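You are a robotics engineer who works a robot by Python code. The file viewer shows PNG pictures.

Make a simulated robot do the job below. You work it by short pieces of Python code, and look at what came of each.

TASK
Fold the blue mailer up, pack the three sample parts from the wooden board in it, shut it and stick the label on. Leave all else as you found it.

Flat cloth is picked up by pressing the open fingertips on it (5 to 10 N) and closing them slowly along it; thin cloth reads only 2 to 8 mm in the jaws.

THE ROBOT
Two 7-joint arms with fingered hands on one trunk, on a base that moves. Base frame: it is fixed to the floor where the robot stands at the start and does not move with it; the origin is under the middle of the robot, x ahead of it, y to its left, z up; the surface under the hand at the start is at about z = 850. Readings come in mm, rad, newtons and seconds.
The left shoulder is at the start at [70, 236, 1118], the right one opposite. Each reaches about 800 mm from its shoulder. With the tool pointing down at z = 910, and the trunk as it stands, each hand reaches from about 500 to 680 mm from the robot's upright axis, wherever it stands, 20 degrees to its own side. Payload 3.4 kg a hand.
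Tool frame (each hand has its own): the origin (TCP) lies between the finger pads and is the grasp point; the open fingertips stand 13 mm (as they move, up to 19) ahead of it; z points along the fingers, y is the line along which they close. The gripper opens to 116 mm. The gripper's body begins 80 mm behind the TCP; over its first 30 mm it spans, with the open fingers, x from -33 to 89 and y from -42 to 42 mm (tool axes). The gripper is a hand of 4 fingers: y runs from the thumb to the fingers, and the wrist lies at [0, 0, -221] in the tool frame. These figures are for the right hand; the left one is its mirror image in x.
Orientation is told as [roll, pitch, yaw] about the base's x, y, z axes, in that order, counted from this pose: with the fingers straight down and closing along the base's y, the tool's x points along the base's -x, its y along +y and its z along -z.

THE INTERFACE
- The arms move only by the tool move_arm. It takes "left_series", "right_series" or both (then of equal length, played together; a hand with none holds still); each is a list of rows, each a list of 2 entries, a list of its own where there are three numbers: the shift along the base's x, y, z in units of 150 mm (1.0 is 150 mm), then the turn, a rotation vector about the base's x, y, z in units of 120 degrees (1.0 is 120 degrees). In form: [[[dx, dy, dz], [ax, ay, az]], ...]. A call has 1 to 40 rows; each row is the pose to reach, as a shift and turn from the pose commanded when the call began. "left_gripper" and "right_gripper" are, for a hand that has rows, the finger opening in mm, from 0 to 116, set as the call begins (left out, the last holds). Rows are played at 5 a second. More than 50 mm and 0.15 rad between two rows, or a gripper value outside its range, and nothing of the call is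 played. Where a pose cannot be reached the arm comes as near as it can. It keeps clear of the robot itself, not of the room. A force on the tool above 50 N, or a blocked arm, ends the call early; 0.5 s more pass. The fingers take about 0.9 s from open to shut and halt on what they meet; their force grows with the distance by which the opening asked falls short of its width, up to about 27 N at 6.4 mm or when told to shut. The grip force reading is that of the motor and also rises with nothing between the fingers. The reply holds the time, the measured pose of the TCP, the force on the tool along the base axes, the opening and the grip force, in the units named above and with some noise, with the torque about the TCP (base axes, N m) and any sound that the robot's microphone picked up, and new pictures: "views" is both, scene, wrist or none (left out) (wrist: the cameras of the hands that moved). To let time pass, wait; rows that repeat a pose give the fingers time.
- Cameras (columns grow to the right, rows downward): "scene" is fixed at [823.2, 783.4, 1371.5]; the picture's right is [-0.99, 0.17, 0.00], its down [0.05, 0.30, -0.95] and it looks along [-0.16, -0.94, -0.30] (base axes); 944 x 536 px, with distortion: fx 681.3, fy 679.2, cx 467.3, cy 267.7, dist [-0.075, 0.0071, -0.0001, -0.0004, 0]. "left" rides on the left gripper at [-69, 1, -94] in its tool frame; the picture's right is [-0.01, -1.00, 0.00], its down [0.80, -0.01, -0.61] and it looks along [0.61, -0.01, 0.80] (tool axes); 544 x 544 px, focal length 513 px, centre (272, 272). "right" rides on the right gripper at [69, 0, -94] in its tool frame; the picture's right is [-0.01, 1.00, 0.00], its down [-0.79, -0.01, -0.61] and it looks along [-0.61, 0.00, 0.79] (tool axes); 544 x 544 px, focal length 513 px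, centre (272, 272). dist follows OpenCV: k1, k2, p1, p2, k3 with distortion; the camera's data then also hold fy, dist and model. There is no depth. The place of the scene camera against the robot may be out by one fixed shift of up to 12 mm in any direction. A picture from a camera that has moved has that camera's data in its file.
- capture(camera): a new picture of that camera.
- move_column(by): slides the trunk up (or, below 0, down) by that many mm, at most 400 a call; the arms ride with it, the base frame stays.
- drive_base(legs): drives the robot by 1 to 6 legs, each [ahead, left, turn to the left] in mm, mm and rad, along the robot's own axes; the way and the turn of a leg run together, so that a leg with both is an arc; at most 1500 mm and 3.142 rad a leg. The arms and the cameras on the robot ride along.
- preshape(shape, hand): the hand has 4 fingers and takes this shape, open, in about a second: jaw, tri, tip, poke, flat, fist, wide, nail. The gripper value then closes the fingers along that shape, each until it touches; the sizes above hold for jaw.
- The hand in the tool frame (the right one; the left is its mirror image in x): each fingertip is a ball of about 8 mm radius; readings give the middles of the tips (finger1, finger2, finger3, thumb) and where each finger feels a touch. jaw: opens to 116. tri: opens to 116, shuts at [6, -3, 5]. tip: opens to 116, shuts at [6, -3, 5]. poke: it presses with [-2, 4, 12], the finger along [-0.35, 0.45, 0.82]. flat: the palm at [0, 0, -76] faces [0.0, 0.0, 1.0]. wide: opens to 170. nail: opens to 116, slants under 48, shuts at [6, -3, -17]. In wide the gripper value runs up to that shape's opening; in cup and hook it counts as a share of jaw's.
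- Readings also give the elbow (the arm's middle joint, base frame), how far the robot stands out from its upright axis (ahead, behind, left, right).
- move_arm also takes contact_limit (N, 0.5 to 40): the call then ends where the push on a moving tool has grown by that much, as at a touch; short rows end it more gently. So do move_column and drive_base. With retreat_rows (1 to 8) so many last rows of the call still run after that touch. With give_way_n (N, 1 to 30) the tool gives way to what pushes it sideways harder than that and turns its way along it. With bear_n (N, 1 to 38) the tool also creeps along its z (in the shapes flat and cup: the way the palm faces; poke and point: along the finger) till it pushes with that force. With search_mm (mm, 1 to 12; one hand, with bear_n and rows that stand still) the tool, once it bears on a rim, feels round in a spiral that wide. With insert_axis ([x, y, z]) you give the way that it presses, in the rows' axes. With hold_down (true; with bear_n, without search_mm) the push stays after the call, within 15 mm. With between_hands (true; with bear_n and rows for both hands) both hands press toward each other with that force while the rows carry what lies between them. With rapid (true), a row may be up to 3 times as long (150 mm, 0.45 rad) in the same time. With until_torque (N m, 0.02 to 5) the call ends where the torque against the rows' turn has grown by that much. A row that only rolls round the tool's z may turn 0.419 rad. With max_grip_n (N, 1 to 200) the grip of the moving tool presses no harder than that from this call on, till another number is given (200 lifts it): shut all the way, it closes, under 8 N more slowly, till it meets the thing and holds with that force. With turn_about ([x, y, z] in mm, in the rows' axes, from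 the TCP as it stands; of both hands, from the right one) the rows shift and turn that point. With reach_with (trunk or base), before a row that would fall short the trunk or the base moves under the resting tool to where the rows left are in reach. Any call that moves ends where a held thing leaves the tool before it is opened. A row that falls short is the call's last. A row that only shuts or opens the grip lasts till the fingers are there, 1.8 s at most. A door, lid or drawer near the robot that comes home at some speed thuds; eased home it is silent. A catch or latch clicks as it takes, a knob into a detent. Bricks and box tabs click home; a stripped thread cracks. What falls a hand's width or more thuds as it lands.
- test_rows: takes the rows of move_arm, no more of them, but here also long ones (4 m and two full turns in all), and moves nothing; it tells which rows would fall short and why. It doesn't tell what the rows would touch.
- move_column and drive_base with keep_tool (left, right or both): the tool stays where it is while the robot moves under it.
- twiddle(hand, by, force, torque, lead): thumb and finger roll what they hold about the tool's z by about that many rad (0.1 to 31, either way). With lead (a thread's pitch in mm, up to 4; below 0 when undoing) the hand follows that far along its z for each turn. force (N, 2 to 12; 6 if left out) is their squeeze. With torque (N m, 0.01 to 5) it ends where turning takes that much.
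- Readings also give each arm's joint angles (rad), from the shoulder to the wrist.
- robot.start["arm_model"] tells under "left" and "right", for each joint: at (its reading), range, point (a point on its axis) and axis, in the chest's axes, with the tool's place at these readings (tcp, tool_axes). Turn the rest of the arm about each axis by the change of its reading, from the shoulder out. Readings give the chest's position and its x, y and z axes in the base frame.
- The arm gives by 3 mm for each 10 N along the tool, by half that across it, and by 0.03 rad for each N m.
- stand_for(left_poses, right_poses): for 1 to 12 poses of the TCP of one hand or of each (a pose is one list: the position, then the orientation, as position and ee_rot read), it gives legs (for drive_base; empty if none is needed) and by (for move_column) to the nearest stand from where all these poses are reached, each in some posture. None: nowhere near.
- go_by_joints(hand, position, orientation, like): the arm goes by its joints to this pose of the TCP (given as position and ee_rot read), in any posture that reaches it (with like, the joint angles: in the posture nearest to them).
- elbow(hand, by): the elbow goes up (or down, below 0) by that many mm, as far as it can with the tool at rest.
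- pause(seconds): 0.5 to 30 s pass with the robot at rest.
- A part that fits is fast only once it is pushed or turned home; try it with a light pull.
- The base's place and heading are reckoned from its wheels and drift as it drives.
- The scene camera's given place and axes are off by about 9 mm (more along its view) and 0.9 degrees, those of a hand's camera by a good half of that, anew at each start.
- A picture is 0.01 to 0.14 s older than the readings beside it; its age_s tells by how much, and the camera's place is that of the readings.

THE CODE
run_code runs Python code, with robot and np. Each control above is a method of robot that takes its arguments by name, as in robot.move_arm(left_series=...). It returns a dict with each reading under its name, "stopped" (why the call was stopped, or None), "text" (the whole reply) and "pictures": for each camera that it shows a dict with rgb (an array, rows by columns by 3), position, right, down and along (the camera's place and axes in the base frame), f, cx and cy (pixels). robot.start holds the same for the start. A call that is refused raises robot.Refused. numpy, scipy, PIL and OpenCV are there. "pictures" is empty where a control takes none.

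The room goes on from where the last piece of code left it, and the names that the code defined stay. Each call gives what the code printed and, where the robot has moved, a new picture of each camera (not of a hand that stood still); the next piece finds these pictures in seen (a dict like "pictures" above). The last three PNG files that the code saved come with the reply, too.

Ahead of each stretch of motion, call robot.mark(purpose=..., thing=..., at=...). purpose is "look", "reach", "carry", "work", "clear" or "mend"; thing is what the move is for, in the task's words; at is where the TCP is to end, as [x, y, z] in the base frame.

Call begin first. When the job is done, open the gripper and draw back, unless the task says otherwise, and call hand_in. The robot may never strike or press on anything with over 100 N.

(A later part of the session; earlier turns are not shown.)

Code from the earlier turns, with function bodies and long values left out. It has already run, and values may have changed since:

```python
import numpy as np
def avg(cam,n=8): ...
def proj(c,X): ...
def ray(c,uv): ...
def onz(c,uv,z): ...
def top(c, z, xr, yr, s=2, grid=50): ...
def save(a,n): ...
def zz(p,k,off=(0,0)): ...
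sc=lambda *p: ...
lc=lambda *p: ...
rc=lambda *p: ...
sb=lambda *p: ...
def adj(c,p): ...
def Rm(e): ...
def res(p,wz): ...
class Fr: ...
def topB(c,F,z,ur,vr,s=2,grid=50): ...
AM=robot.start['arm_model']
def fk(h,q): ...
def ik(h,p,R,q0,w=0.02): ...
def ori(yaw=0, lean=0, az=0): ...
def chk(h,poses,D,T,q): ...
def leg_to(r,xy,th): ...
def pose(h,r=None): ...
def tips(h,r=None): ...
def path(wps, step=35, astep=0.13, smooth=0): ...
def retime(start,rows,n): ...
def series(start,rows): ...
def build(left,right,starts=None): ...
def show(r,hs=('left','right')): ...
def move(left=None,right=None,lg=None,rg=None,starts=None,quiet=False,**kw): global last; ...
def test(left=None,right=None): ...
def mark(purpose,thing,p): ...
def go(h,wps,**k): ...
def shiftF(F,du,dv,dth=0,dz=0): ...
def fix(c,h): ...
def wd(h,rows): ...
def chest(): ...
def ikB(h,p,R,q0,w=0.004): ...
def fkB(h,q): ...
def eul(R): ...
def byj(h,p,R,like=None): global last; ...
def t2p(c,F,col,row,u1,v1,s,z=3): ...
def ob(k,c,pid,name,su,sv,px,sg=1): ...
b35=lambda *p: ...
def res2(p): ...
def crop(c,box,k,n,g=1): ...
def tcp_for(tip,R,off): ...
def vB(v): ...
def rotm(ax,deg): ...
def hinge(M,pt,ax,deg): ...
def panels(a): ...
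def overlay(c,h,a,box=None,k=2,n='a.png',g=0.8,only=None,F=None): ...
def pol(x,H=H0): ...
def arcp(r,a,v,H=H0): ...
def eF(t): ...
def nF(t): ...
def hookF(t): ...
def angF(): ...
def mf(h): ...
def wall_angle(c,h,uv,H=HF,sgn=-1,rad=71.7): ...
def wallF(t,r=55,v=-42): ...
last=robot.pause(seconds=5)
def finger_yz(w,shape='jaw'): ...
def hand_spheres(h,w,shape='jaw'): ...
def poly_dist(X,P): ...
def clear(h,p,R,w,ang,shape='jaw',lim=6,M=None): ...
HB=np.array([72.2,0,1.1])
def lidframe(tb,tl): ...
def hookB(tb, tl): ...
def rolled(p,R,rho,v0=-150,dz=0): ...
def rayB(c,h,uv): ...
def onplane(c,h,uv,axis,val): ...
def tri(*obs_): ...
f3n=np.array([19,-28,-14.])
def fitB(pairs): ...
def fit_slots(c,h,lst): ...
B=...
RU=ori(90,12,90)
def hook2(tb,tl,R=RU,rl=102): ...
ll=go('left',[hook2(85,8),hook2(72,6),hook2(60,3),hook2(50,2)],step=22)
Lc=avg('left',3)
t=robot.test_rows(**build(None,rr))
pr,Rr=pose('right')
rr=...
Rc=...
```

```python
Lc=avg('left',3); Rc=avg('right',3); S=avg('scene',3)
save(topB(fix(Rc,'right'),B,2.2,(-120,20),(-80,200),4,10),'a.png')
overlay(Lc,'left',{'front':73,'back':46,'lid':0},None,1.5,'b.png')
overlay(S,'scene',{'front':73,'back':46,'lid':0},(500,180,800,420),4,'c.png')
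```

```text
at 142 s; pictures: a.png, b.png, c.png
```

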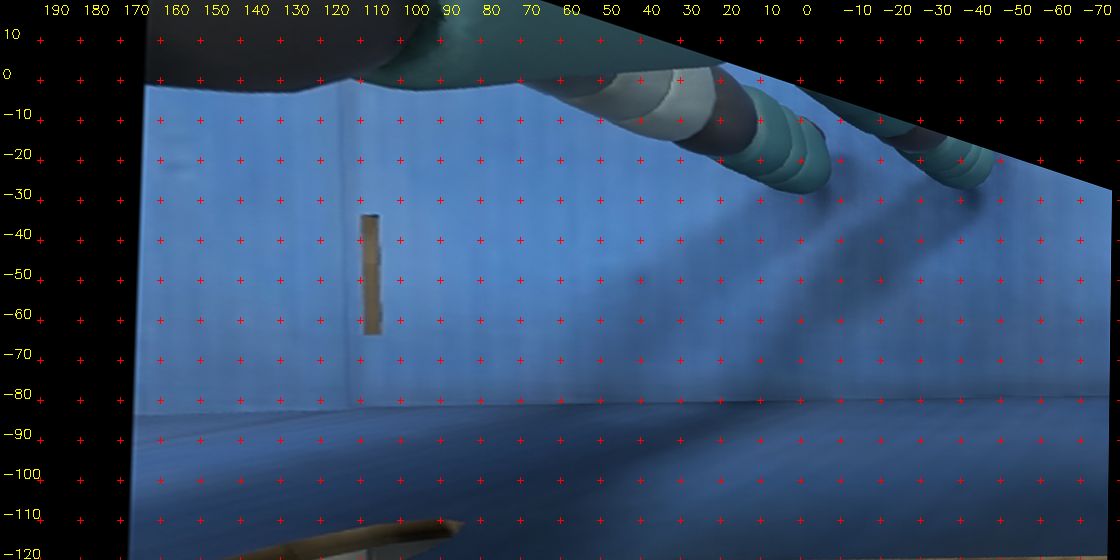

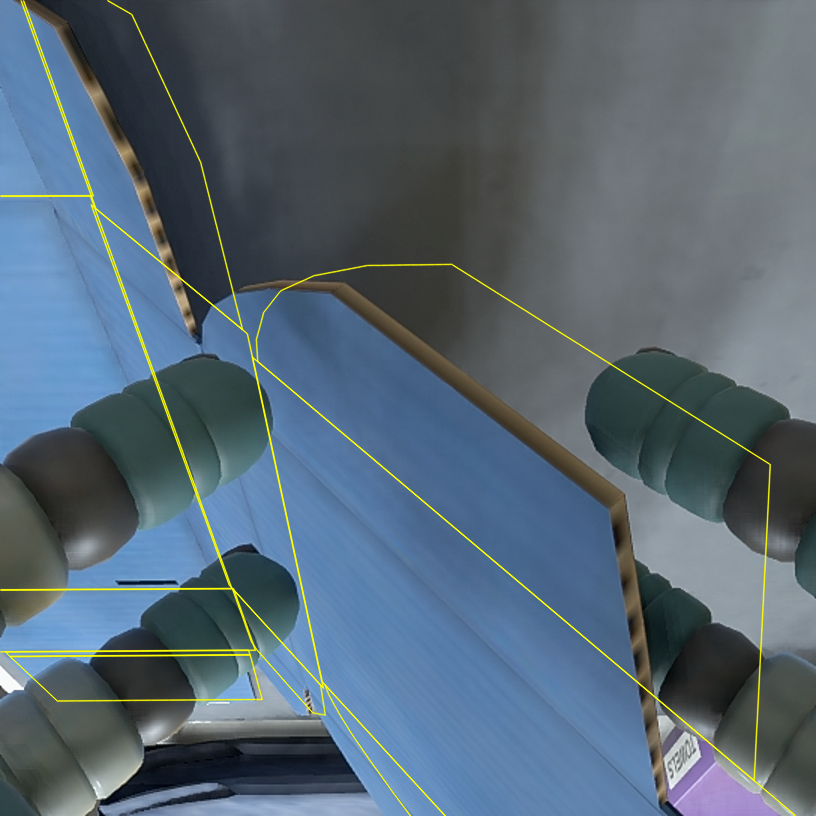

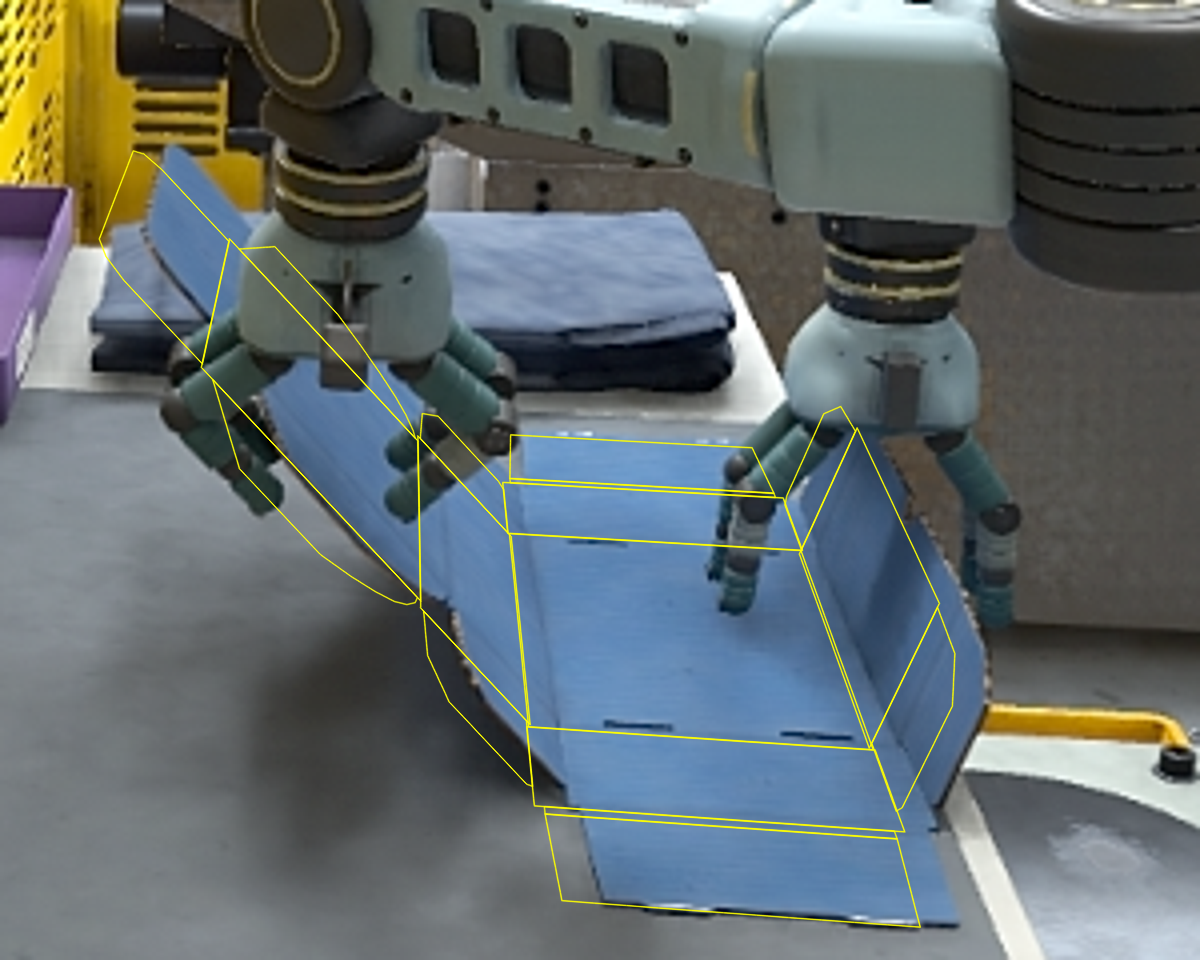

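```python
B=shiftF(B,-10,0,0.8)
rr=go('right',[((-82,-70,33),ori(90)),((-84,-215,33),ori(90)),((-5,-224,33),ori(90)),((0,-223,25),ori(90))],step=32)+[(np.array([0,-223,17.]),ori(90))]
t=robot.test_rows(**build(None,rr)); print(t['text'][:150])
if 'fall short' not in t['text']:
    move(None,rr)
    if not last['stopped']:
        move(None,[pose('right')]*6,bear_n=22,hold_down=True); print(tips('right').round(1))
        Rc=avg('right',3); save(topB(fix(Rc,'right'),B,2.2,(-90,90),(-290,130),4,10),'a.png')
```

```text
every row is in reach
right fingertips at the last pose, as now bent (base frame): [[117.0, -496.0, 863.0], [130.0, -460.0, 863.0], [242.0, -500.0, 86
t 144.9 stopped None
  right [   0.3 -224.7   17.6] z [-0.  0. -1.] y [-1. -0.  0.] F [ 0.3 -0.6 -0.1] w 105.2 g 0.1 q [ 1.32  1.   -1.92  2.2   1.11 -1.21 -1.84]
  | right joints allow a turn about the tool's z of: [5.061, -1.222]
  | stops so far: 1, the hardest at 54 N
t 146.6 stopped None
  right [   0.5 -223.4   12.6] z [ 0.  0. -1.] y [-1.   -0.01  0.  ] F [ 0.3 -3.3 22.5] w 102.9 g 0.0 q [ 1.31  0.99 -1.92  2.18  1.11 -1.2  -1.84]
  | left_mean force: [-0.09, -0.04, -0.05]
  | right_mean force: [0.21, -2.6, 17.68]
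  | right_still pressing with: 22
  | right_touch: [[18.6, 65.5, 8.9], [-17.9, 65.6, 10.8], [-18.7, -59.8, 11.3], [18.7, -59.7, 10.0]]
  | right joints allow a turn about the tool's z of: [5.061, -1.222]
  | stops so far: 1, the hardest at 54 N
[[ -60.8 -242.7    8.1]
 [ -61.2 -204.6    9.2]
 [  60.3 -204.2    7.8]
 [  60.9 -242.3    8.1]]
at 147 s; pictures: scene, right, a.png
```

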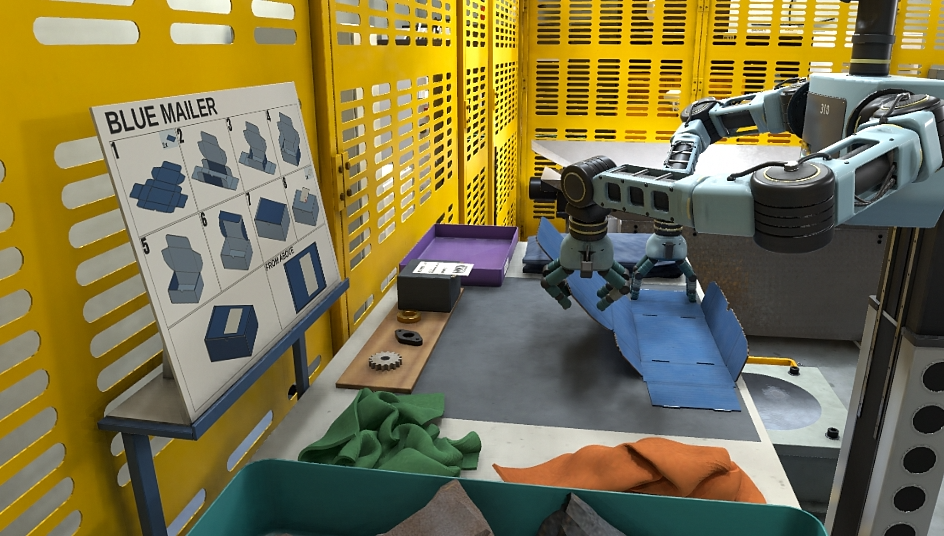

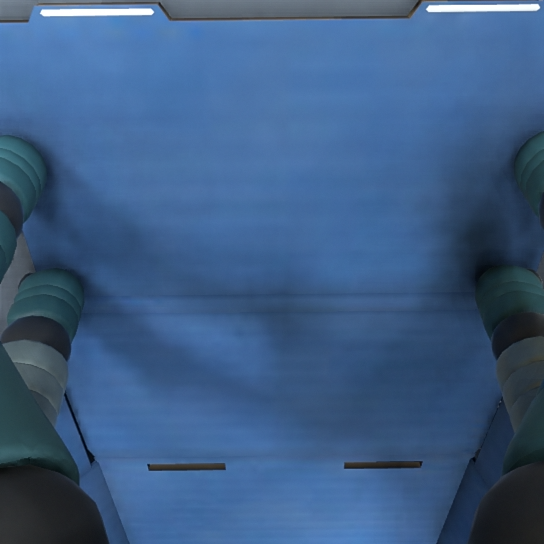

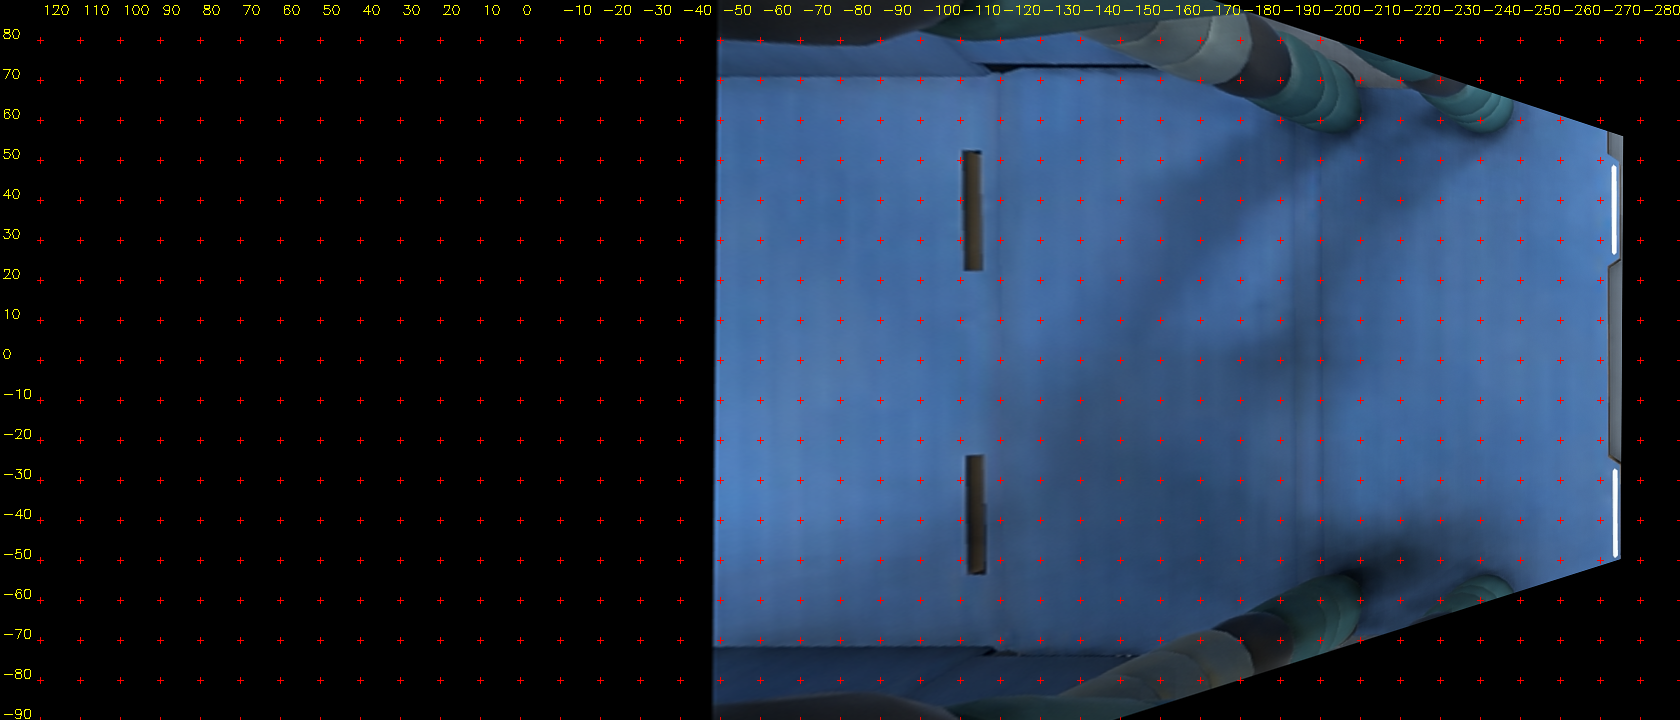

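```python
def hook3(tb,tl):
    t=tb+tl; R=rotm((0,1,0),np.clip((t-85)*0.42,0,24))@RU; return hook2(tb,tl,R,104)
seq=[(58,2),(70,5),(82,8),(94,10),(106,11),(118,12),(130,12)]
ll=go('left',[hook3(*a) for a in seq],step=20,astep=0.1)
print(wd('left',ll)); t=robot.test_rows(**build(ll,None)); print(t['text'][:250])
for a in seq[-3:]: print(a,clear('left',*hook3(*a),46,{'back':a[0],'lid':a[1],'front':73},'nail',4),clear('right',*pose('right'),104,{'back':a[0],'lid':a[1],'front':73},'jaw',10).keys())
if 'fall short' not in t['text']:
    mark('work','blue mailer (crease back wall)',ll[-1][0])
    move(ll+[ll[-1]]*2)
    S=avg('scene',3); Rc=avg('right',3)
    overlay(S,'scene',{'front':73,'back':130,'lid':12},(540,200,800,420),5,'c.png')
    overlay(Rc,'right',{'front':73,'back':130,'lid':12},None,1.5,'b.png',only=['base','back','earBR','front','earFR'])
```

```text
[428. 409. 391. 373. 357. 341. 332. 323. 314. 305. 298. 292. 289. 287.]
every row is in reach
left fingertips at the last pose, as now bent (base frame): [[213.0, -100.0, 994.0], [203.0, -136.0, 1001.0], [251.0, -153.0, 978.0], [261.0, -117.0, 971.0]]
(106, 11) {'tht/dustL': -0.5} dict_keys(['f1t/innerR', 'f2t/innerR', 'f3t/innerR', 'tht/innerR', 'f1t/table', 'f2t/table', 'f3t/table', 'tht/table', 'f3t/stripR', 'f2t/stripR', 'f1l/innerR', 'f2l/innerR', 'f3l/innerR', 'thl/innerR', 'f1l/table', 'f2l/table', 'f3l/table', 'thl/table', 'f3l/stripR', 'f2l/stripR', 'f3t/sideR', 'f2t/sideR'])
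(118, 12) {'tht/dustL': -2.1} dict_keys(['f1t/innerR', 'f2t/innerR', 'f3t/innerR', 'tht/innerR', 'f1t/table', 'f2t/table', 'f3t/table', 'tht/table', 'f3t/stripR', 'box/dustR', 'f2t/stripR', 'f1l/innerR', 'f2l/innerR', 'f3l/innerR', 'thl/innerR', 'f1l/table', 'f2l/table', 'f3l/table', 'thl/table', 'f3l/stripR', 'f2l/stripR', 'f3t/sideR', 'f2t/sideR'])
(130, 12) {'tht/dustL': -3.3, 'thl/dustL': 2.7} dict_keys(['f1t/innerR', 'f2t/innerR', 'f3t/innerR', 'tht/innerR', 'f1t/table', 'f2t/table', 'f3t/table', 'tht/table', 'f3t/stripR', 'f2t/stripR', 'f1l/innerR', 'f2l/innerR', 'f3l/innerR', 'thl/innerR', 'f1l/table', 'f2l/table', 'f3l/table', 'thl/table', 'f3l/stripR', 'f2l/stripR', 'f3t/sideR', 'f2t/sideR'])
t 150.4 stopped None
  left [-83.4 139.2 123.9] z [-0.4 -0.2 -0.9] y [-0.91  0.    0.4 ] F [0.3 0.  1.4] w 45.5 g 0.0 q [ 1.05  1.19 -1.35  2.32 -1.43  1.51  1.12]
  | left_mean force: [0.32, -0.27, 0.29]
  | left_touch: [-, -, -, [-18.2, -27.7, -4.8]]
  | right_mean force: [-0.96, -2.79, 21.42]
  | right_still pressing with: 22
  | right_touch: [[19.0, 64.6, 11.2], [-17.7, 65.2, 10.9], [-19.0, -61.3, 10.8], [18.4, -60.0, 10.8]]
  | left joints allow a turn about the tool's z of: [4.014, -1.745]
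  | stops so far: 1, the hardest at 54 N
at 150 s; pictures: scene, left, c.png, b.png
```

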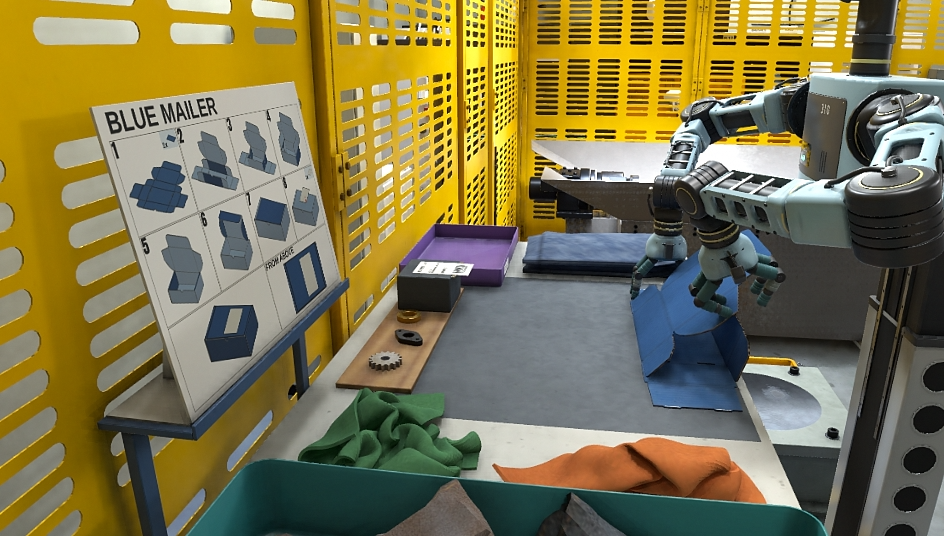

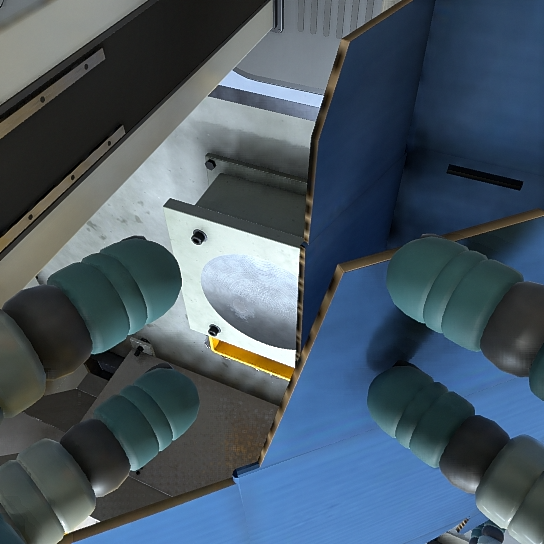

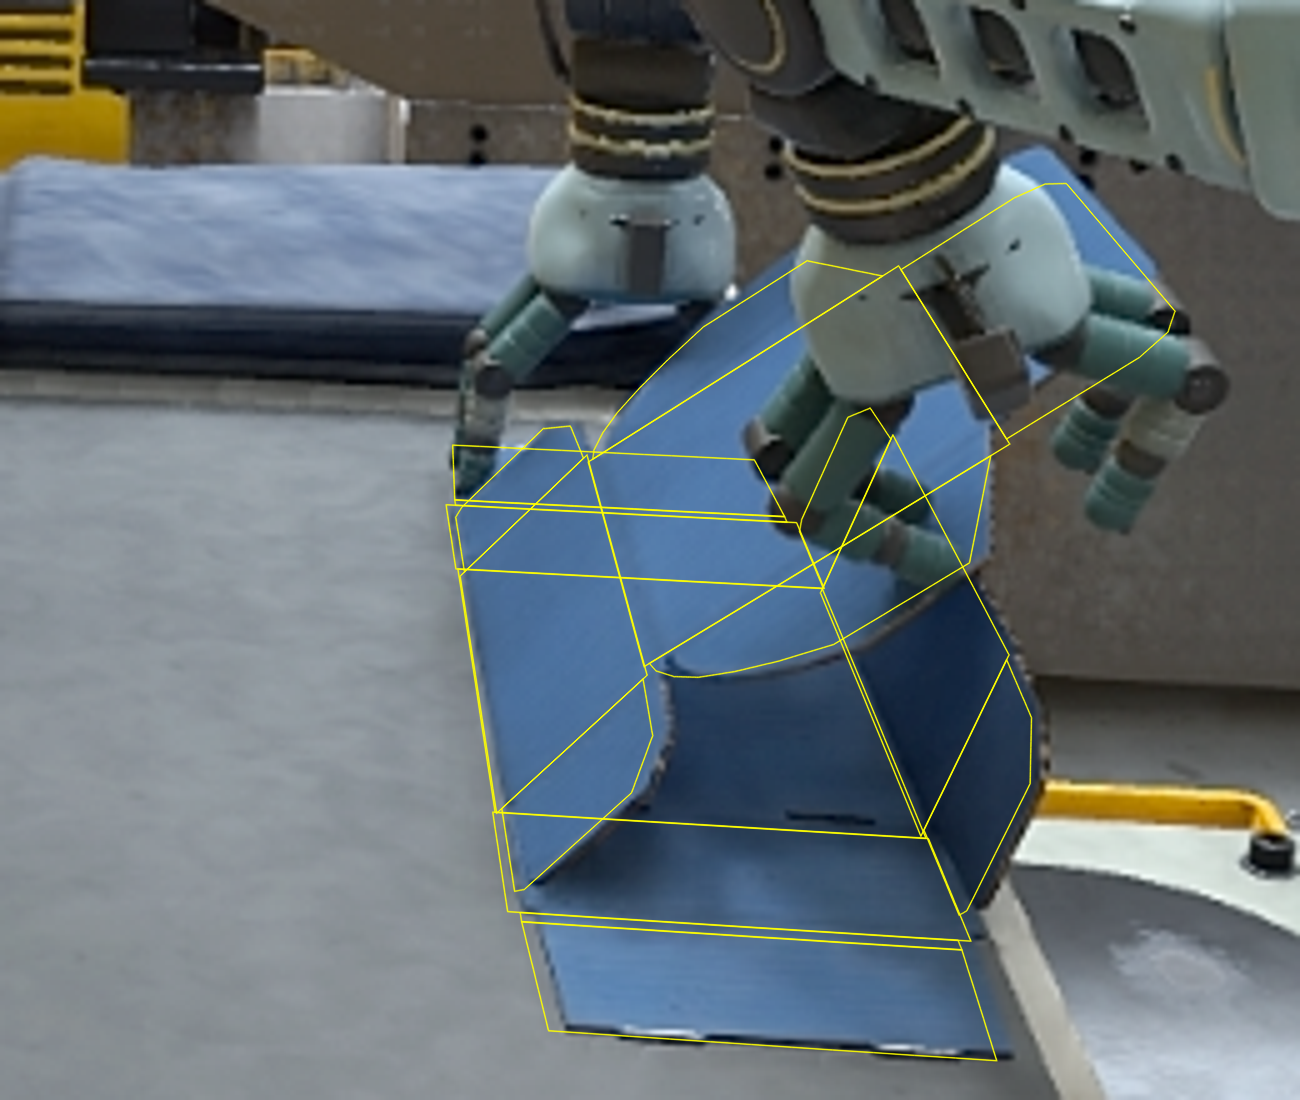

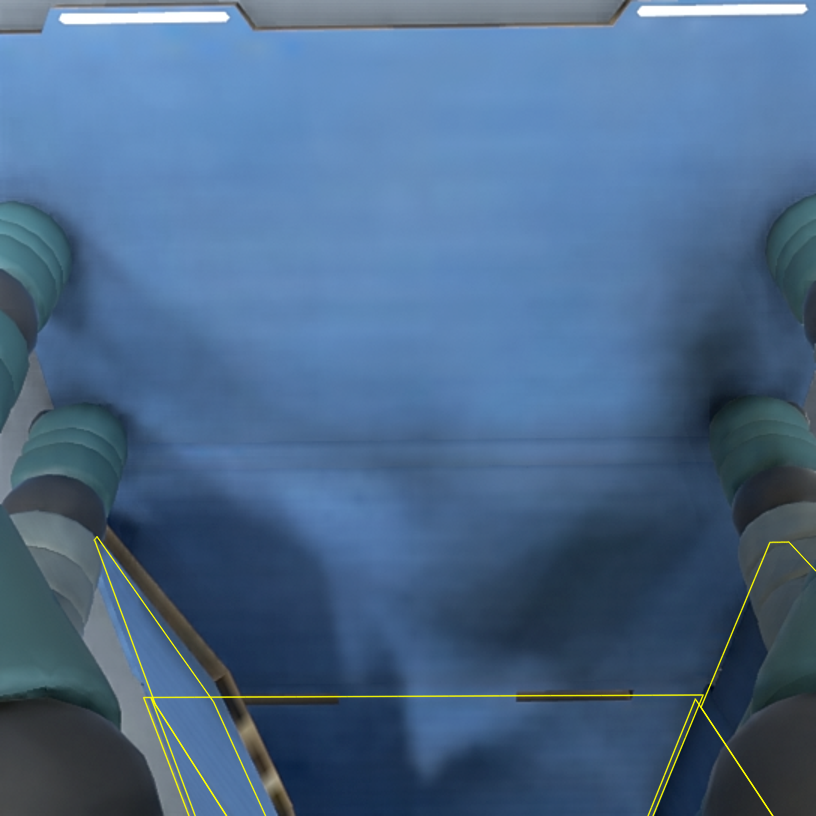

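```python
last=robot.pause(seconds=8)
seq=[(118,8),(104,6),(90,4),(78,2),(68,0)]
ll=go('left',[hook3(*a) for a in seq],step=30,astep=0.12)
move(ll)
S=avg('scene',3); Lc=avg('left',3)
overlay(S,'scene',{'front':73,'back':72,'lid':0},(520,170,800,420),4.5,'c.png')
overlay(Lc,'left',{'front':73,'back':72,'lid':0},None,1.5,'b.png')
```

```text
t 160.5 stopped None
  left [122.2 141.4 142.9] z [-0.   -0.21 -0.98] y [-1. -0.  0.] F [ 0.4 -0.4  0.8] w 45.8 g 0.1 q [ 1.2   0.94 -1.28  1.87 -1.64  1.46  0.89]
  | right_still pressing with: 22
  | right_touch: [[17.8, 64.9, 11.1], [-18.7, 62.5, 10.8], [-20.5, -62.1, 10.7], [18.9, -60.3, 10.7]]
  | left joints allow a turn about the tool's z of: [3.84, -2.094]
  | stops so far: 1, the hardest at 54 N
at 160 s; pictures: scene, left, c.png, b.png
```

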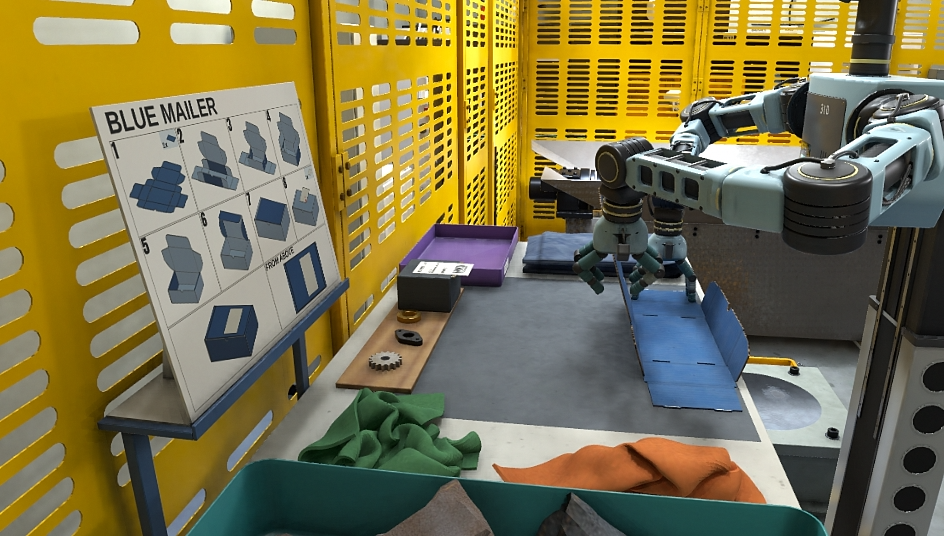

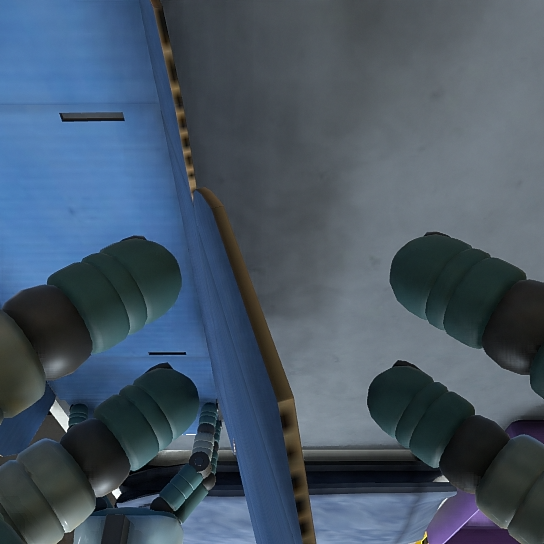

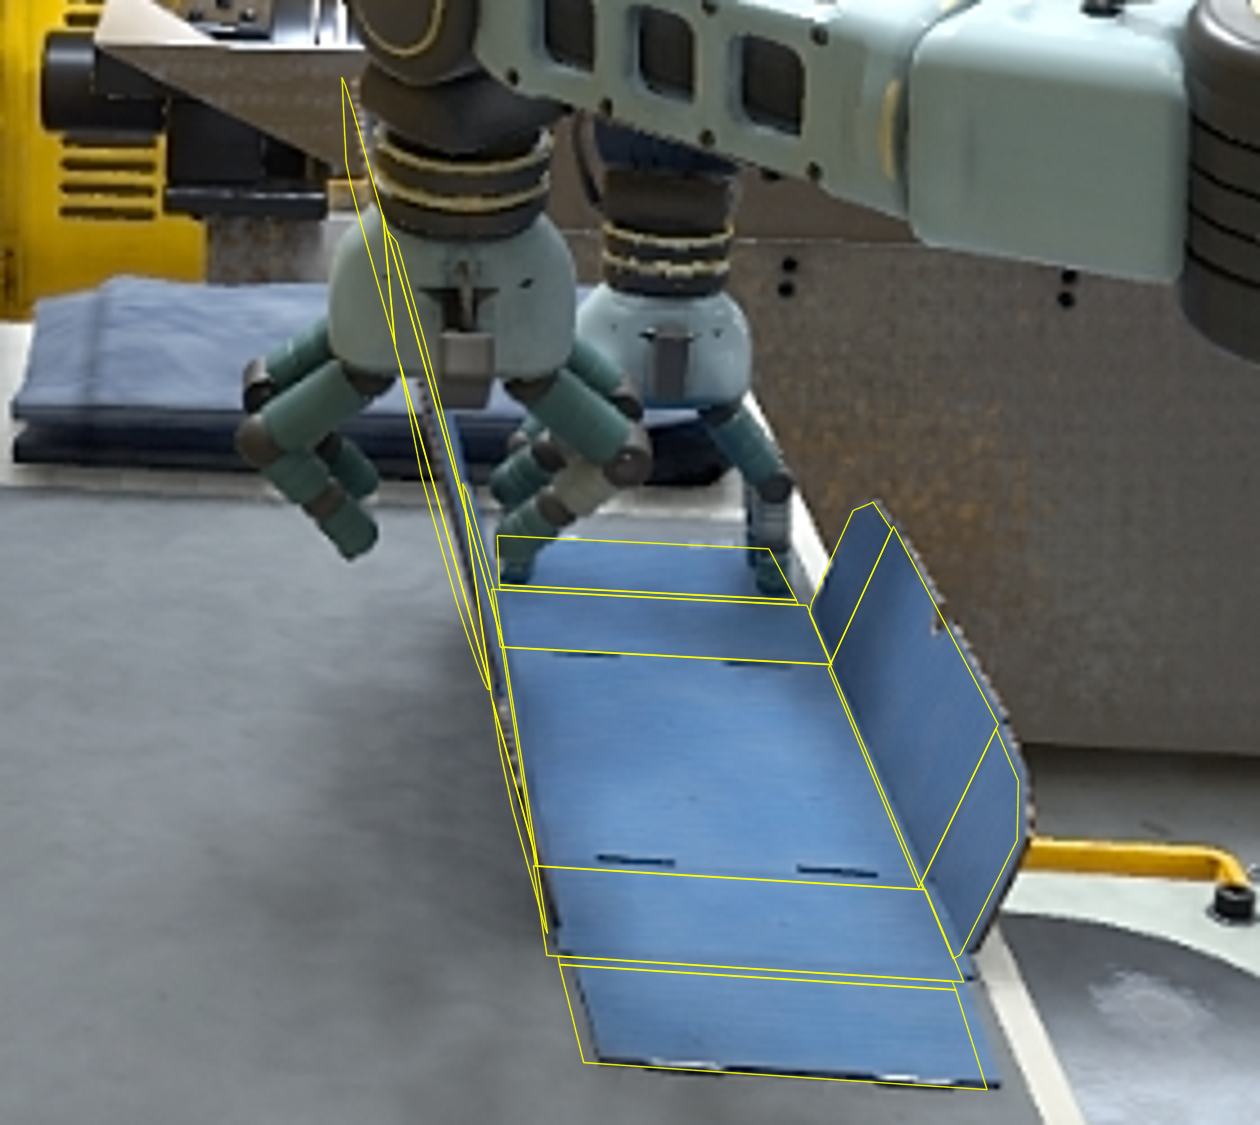

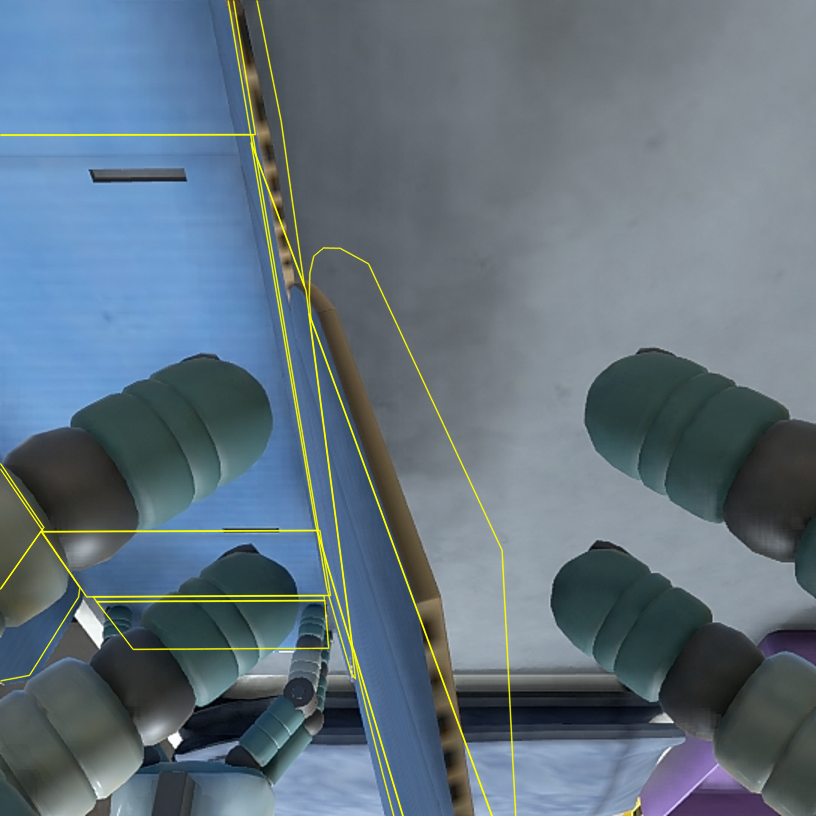

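```python
import inspect
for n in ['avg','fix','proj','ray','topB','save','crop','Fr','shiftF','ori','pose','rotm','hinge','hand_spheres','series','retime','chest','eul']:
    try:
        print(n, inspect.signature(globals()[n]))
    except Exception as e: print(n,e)
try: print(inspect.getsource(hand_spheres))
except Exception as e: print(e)
Sc=avg('scene',3); Lc=avg('left',3); Rc=avg('right',3)
ang=dict(front=73,back=74,lid=1,dustL=9)
overlay(Sc,'scene',ang,k=2,n='a.png',F=B)
overlay(Lc,'left',ang,k=1.8,n='b.png')
overlay(Rc,'right',ang,k=1.8,n='c.png')
show(last)
print(last['text'])
```

```text
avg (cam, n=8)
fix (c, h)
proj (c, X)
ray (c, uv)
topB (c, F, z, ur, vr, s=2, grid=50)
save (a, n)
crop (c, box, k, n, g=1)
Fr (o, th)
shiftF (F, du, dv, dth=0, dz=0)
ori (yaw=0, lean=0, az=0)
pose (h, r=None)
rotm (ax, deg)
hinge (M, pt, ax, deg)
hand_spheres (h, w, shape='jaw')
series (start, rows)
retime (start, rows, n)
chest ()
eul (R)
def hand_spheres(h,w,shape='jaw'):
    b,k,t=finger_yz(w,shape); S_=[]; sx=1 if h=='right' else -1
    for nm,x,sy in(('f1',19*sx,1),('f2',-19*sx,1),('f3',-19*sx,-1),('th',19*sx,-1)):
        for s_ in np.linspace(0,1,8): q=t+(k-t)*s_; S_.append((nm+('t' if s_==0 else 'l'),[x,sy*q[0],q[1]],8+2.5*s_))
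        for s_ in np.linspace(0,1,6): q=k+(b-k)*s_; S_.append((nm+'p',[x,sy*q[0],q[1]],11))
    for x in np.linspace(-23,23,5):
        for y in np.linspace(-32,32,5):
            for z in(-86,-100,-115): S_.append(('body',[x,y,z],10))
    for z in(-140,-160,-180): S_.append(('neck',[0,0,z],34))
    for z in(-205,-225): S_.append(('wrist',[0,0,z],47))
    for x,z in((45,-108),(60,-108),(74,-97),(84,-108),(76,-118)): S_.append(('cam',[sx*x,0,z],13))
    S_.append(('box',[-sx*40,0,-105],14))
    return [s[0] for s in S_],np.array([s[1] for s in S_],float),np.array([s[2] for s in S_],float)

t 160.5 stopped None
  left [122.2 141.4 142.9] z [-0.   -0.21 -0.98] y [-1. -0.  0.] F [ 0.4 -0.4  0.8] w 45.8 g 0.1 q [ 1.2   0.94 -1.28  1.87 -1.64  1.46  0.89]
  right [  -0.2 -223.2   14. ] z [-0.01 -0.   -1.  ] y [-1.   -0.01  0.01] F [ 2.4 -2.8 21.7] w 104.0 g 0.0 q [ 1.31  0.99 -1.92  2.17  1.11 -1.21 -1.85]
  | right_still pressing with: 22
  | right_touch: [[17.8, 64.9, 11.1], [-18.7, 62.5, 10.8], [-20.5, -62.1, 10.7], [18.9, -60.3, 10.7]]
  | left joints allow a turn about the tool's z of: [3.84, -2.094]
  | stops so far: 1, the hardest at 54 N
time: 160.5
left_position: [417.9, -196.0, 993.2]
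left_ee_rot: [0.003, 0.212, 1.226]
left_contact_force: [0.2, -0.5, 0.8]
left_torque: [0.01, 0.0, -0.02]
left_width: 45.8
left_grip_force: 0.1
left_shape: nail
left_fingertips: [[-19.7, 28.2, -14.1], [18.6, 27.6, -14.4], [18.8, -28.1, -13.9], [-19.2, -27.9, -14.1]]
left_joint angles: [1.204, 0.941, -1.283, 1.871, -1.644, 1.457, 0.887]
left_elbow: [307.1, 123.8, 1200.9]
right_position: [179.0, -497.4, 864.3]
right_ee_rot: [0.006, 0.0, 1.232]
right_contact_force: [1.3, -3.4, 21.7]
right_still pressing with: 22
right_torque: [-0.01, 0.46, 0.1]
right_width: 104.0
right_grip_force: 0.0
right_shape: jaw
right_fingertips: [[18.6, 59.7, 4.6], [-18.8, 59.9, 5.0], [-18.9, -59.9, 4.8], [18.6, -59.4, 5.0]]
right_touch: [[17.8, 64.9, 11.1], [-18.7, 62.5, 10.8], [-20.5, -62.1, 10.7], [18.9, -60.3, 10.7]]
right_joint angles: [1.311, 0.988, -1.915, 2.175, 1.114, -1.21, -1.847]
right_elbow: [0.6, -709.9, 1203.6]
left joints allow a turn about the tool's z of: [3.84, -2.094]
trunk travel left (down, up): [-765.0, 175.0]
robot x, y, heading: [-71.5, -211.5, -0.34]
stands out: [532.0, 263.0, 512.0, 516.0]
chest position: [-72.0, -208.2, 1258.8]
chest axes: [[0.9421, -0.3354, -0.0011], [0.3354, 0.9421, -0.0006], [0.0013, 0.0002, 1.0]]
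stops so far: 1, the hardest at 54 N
at 160 s; pictures: a.png, b.png, c.png
```

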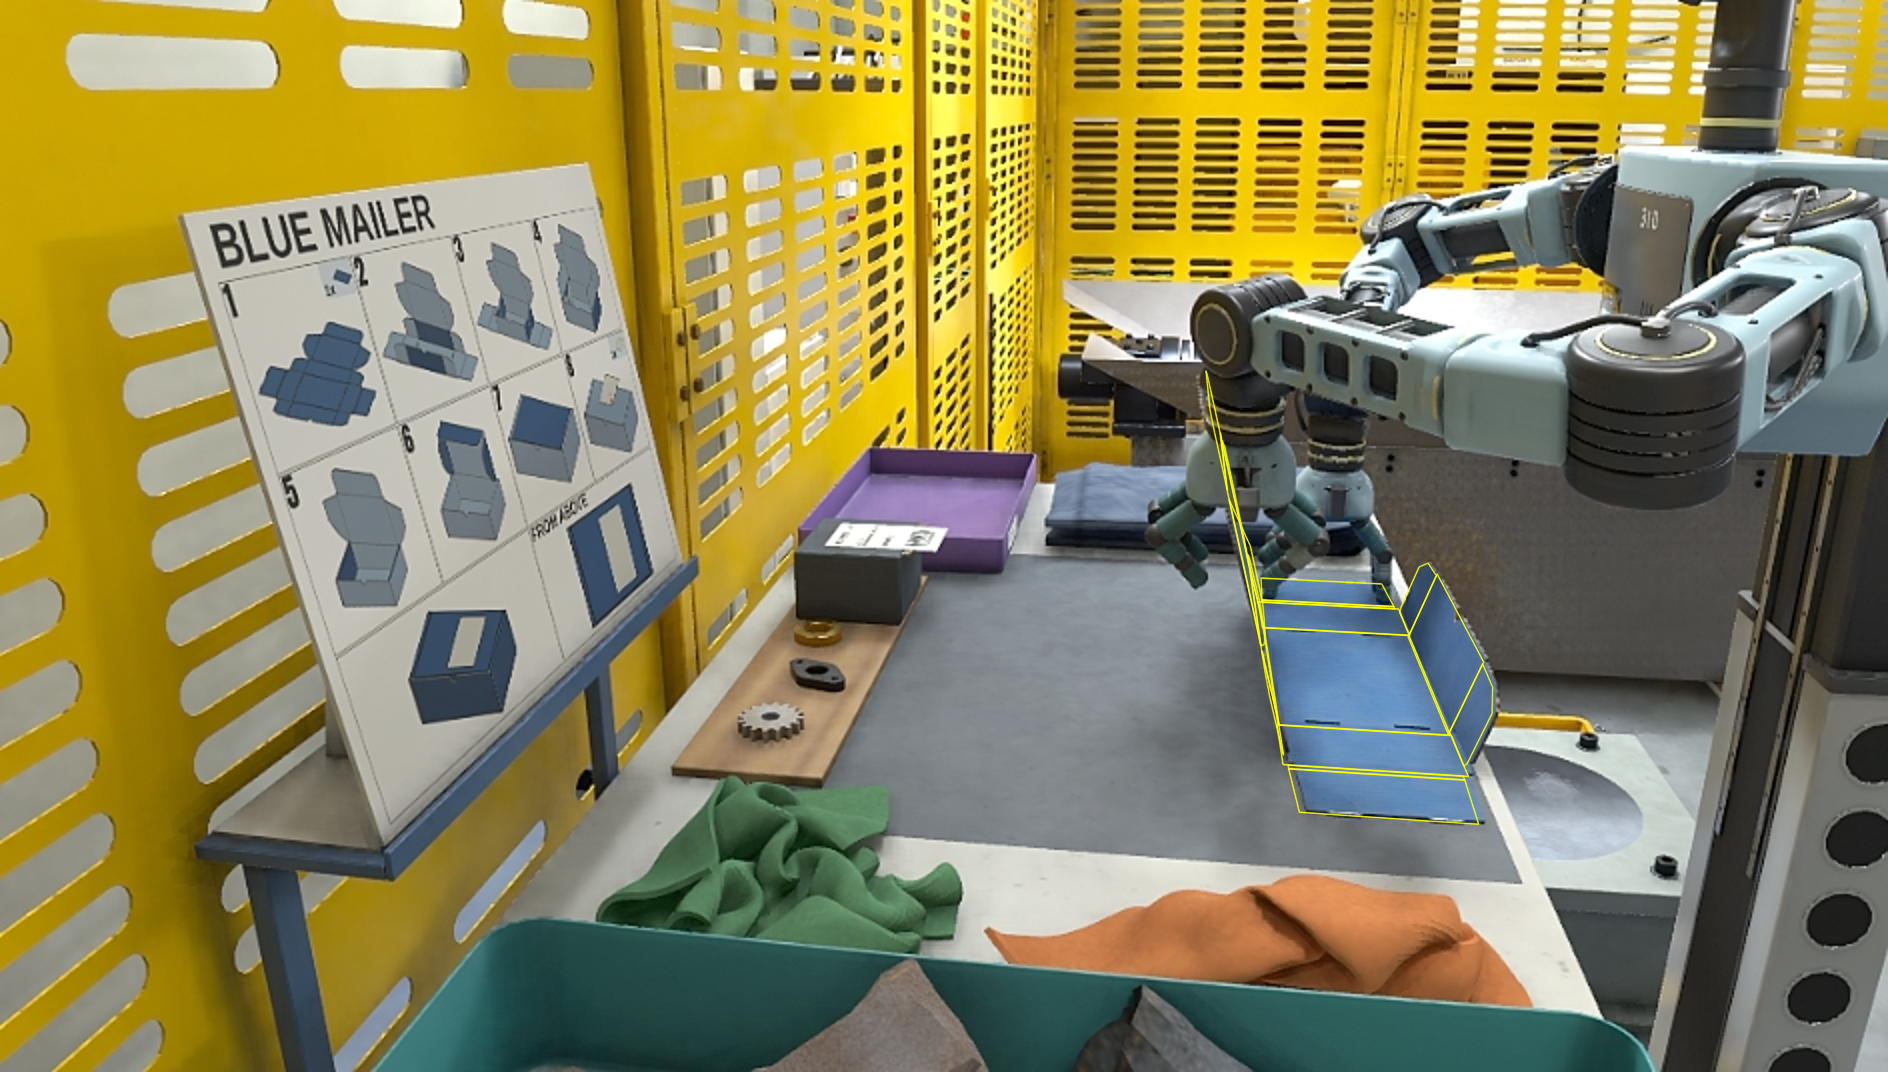

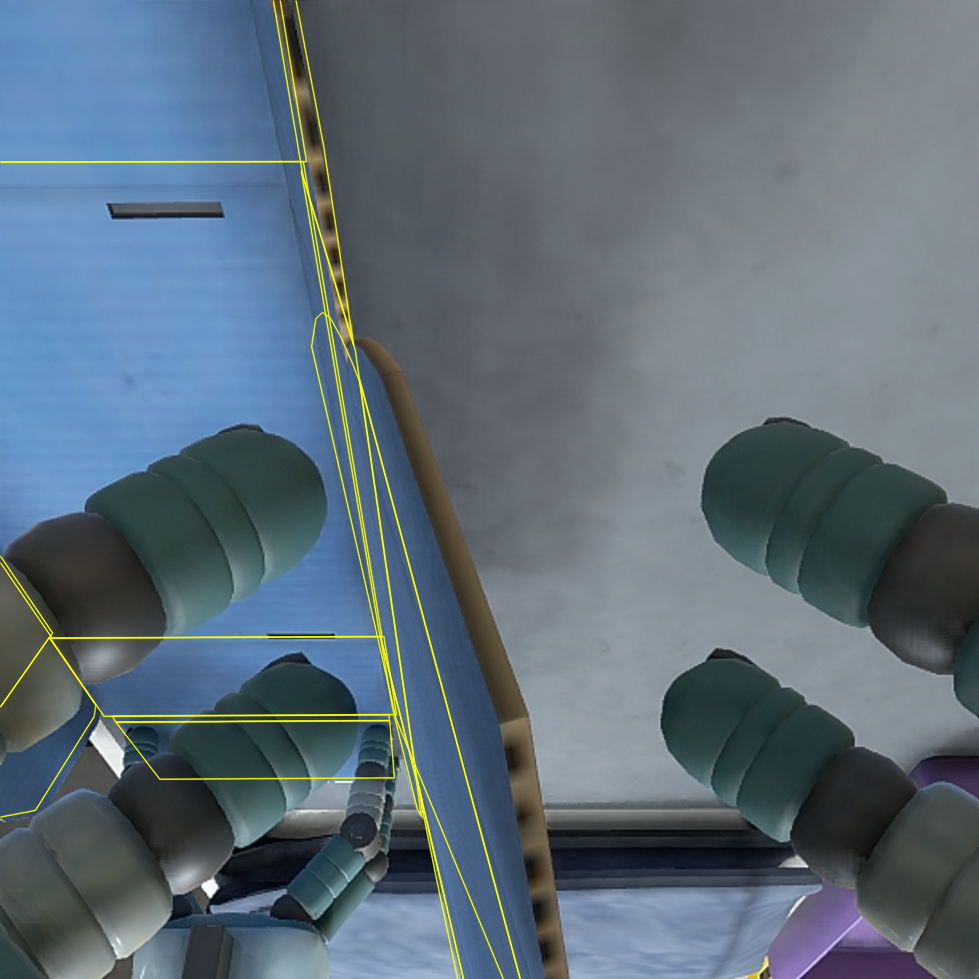

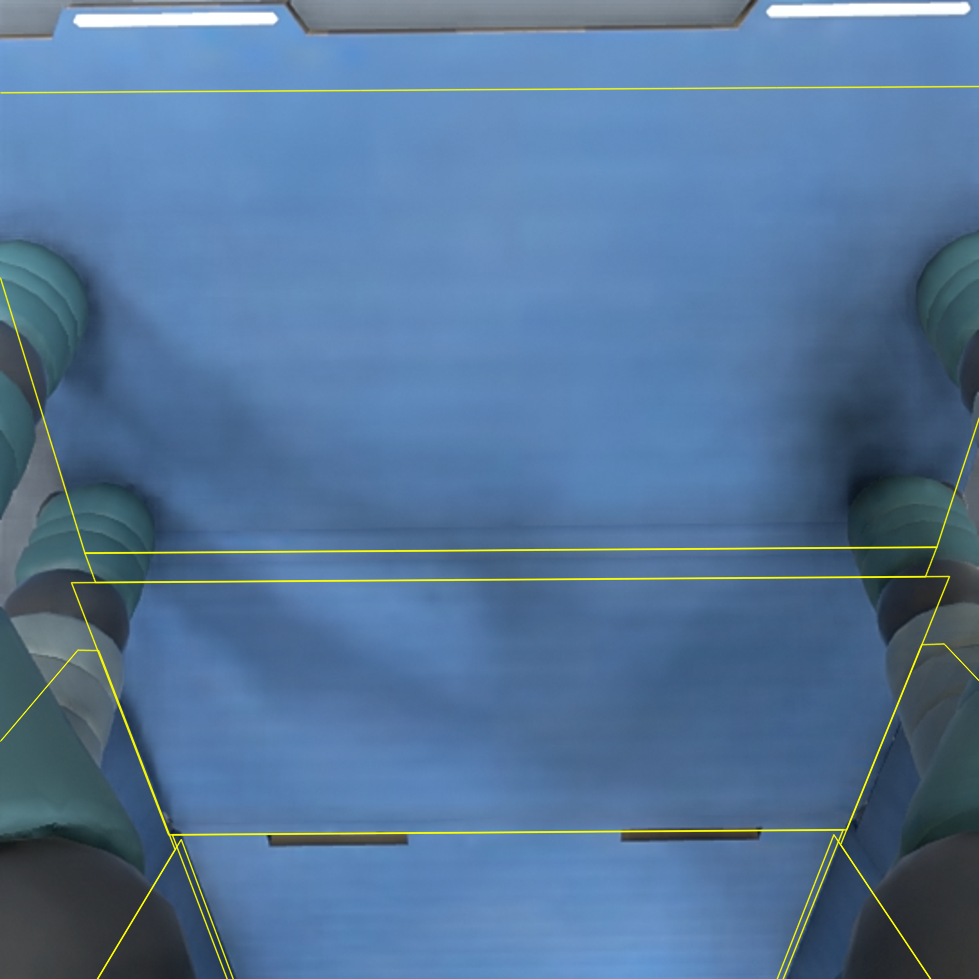

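```python
pl=[((22.9,107.2),(60.5,116.5)),((52.8,107.2),(123.5,116.5)),((22.9,-107.2),(149,353)),((52.8,-107.2),(186,353))]
pr=[((52.8,-107.2),(149,466.5)),((22.9,-107.2),(226.5,466)),((-22.9,-107.2),(345,463.5)),((-52.8,-107.2),(422,462.5))]
for c,h,l in((Lc,'left',pl),(Rc,'right',pr)):
    print(h,[onplane(c,h,[uv],2,2.2)[0,:2].round(1).tolist() for m,uv in l])
    fit_slots(c,h,l)
print(onplane(Rc,'right',[(170,18),(410,15.5),(250,293),(250,307)],2,2.2).round(1))
print(onplane(Lc,'left',[(80,103.5)],2,2.2).round(1))
print({h:np.round([AM[h]['range'][i] for i in range(7)],2).tolist() for h in('left','right')})
c_=np.array(last['chest position']); print(B.b(c_))
```

```text
left [[19.3, 99.6], [49.0, 99.5], [22.8, -112.8], [51.9, -113.1]]
fit [-2.1 -7.3] 0.84 res [0.7 1.2 1.3 0.7]
right [[51.7, -111.0], [21.5, -111.0], [-24.7, -112.1], [-54.6, -112.4]]
fit [-3.1 -4.4] 0.84 res [0.5 0.3 0.3 0.3]
[[  23.4 -270.9    2.2]
 [ -24.7 -271.     2.2]
 [   9.6 -198.9    2.2]
 [   9.8 -193.6    2.2]]
[[ 30.4 106.4   2.2]]
{'left': [[-1.15, 2.97], [-0.4, 2.57], [-2.57, 2.57], [0.03, 2.51], [-2.86, 2.86], [-2.01, 2.01], [-3.0, 3.0]], 'right': [[-1.15, 2.97], [-0.4, 2.57], [-2.57, 2.57], [0.03, 2.51], [-2.86, 2.86], [-2.01, 2.01], [-3.0, 3.0]]}
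[-334.49310116  -36.36297931  408.5       ]
at 160 s; pictures: none, as the robot has not moved
```

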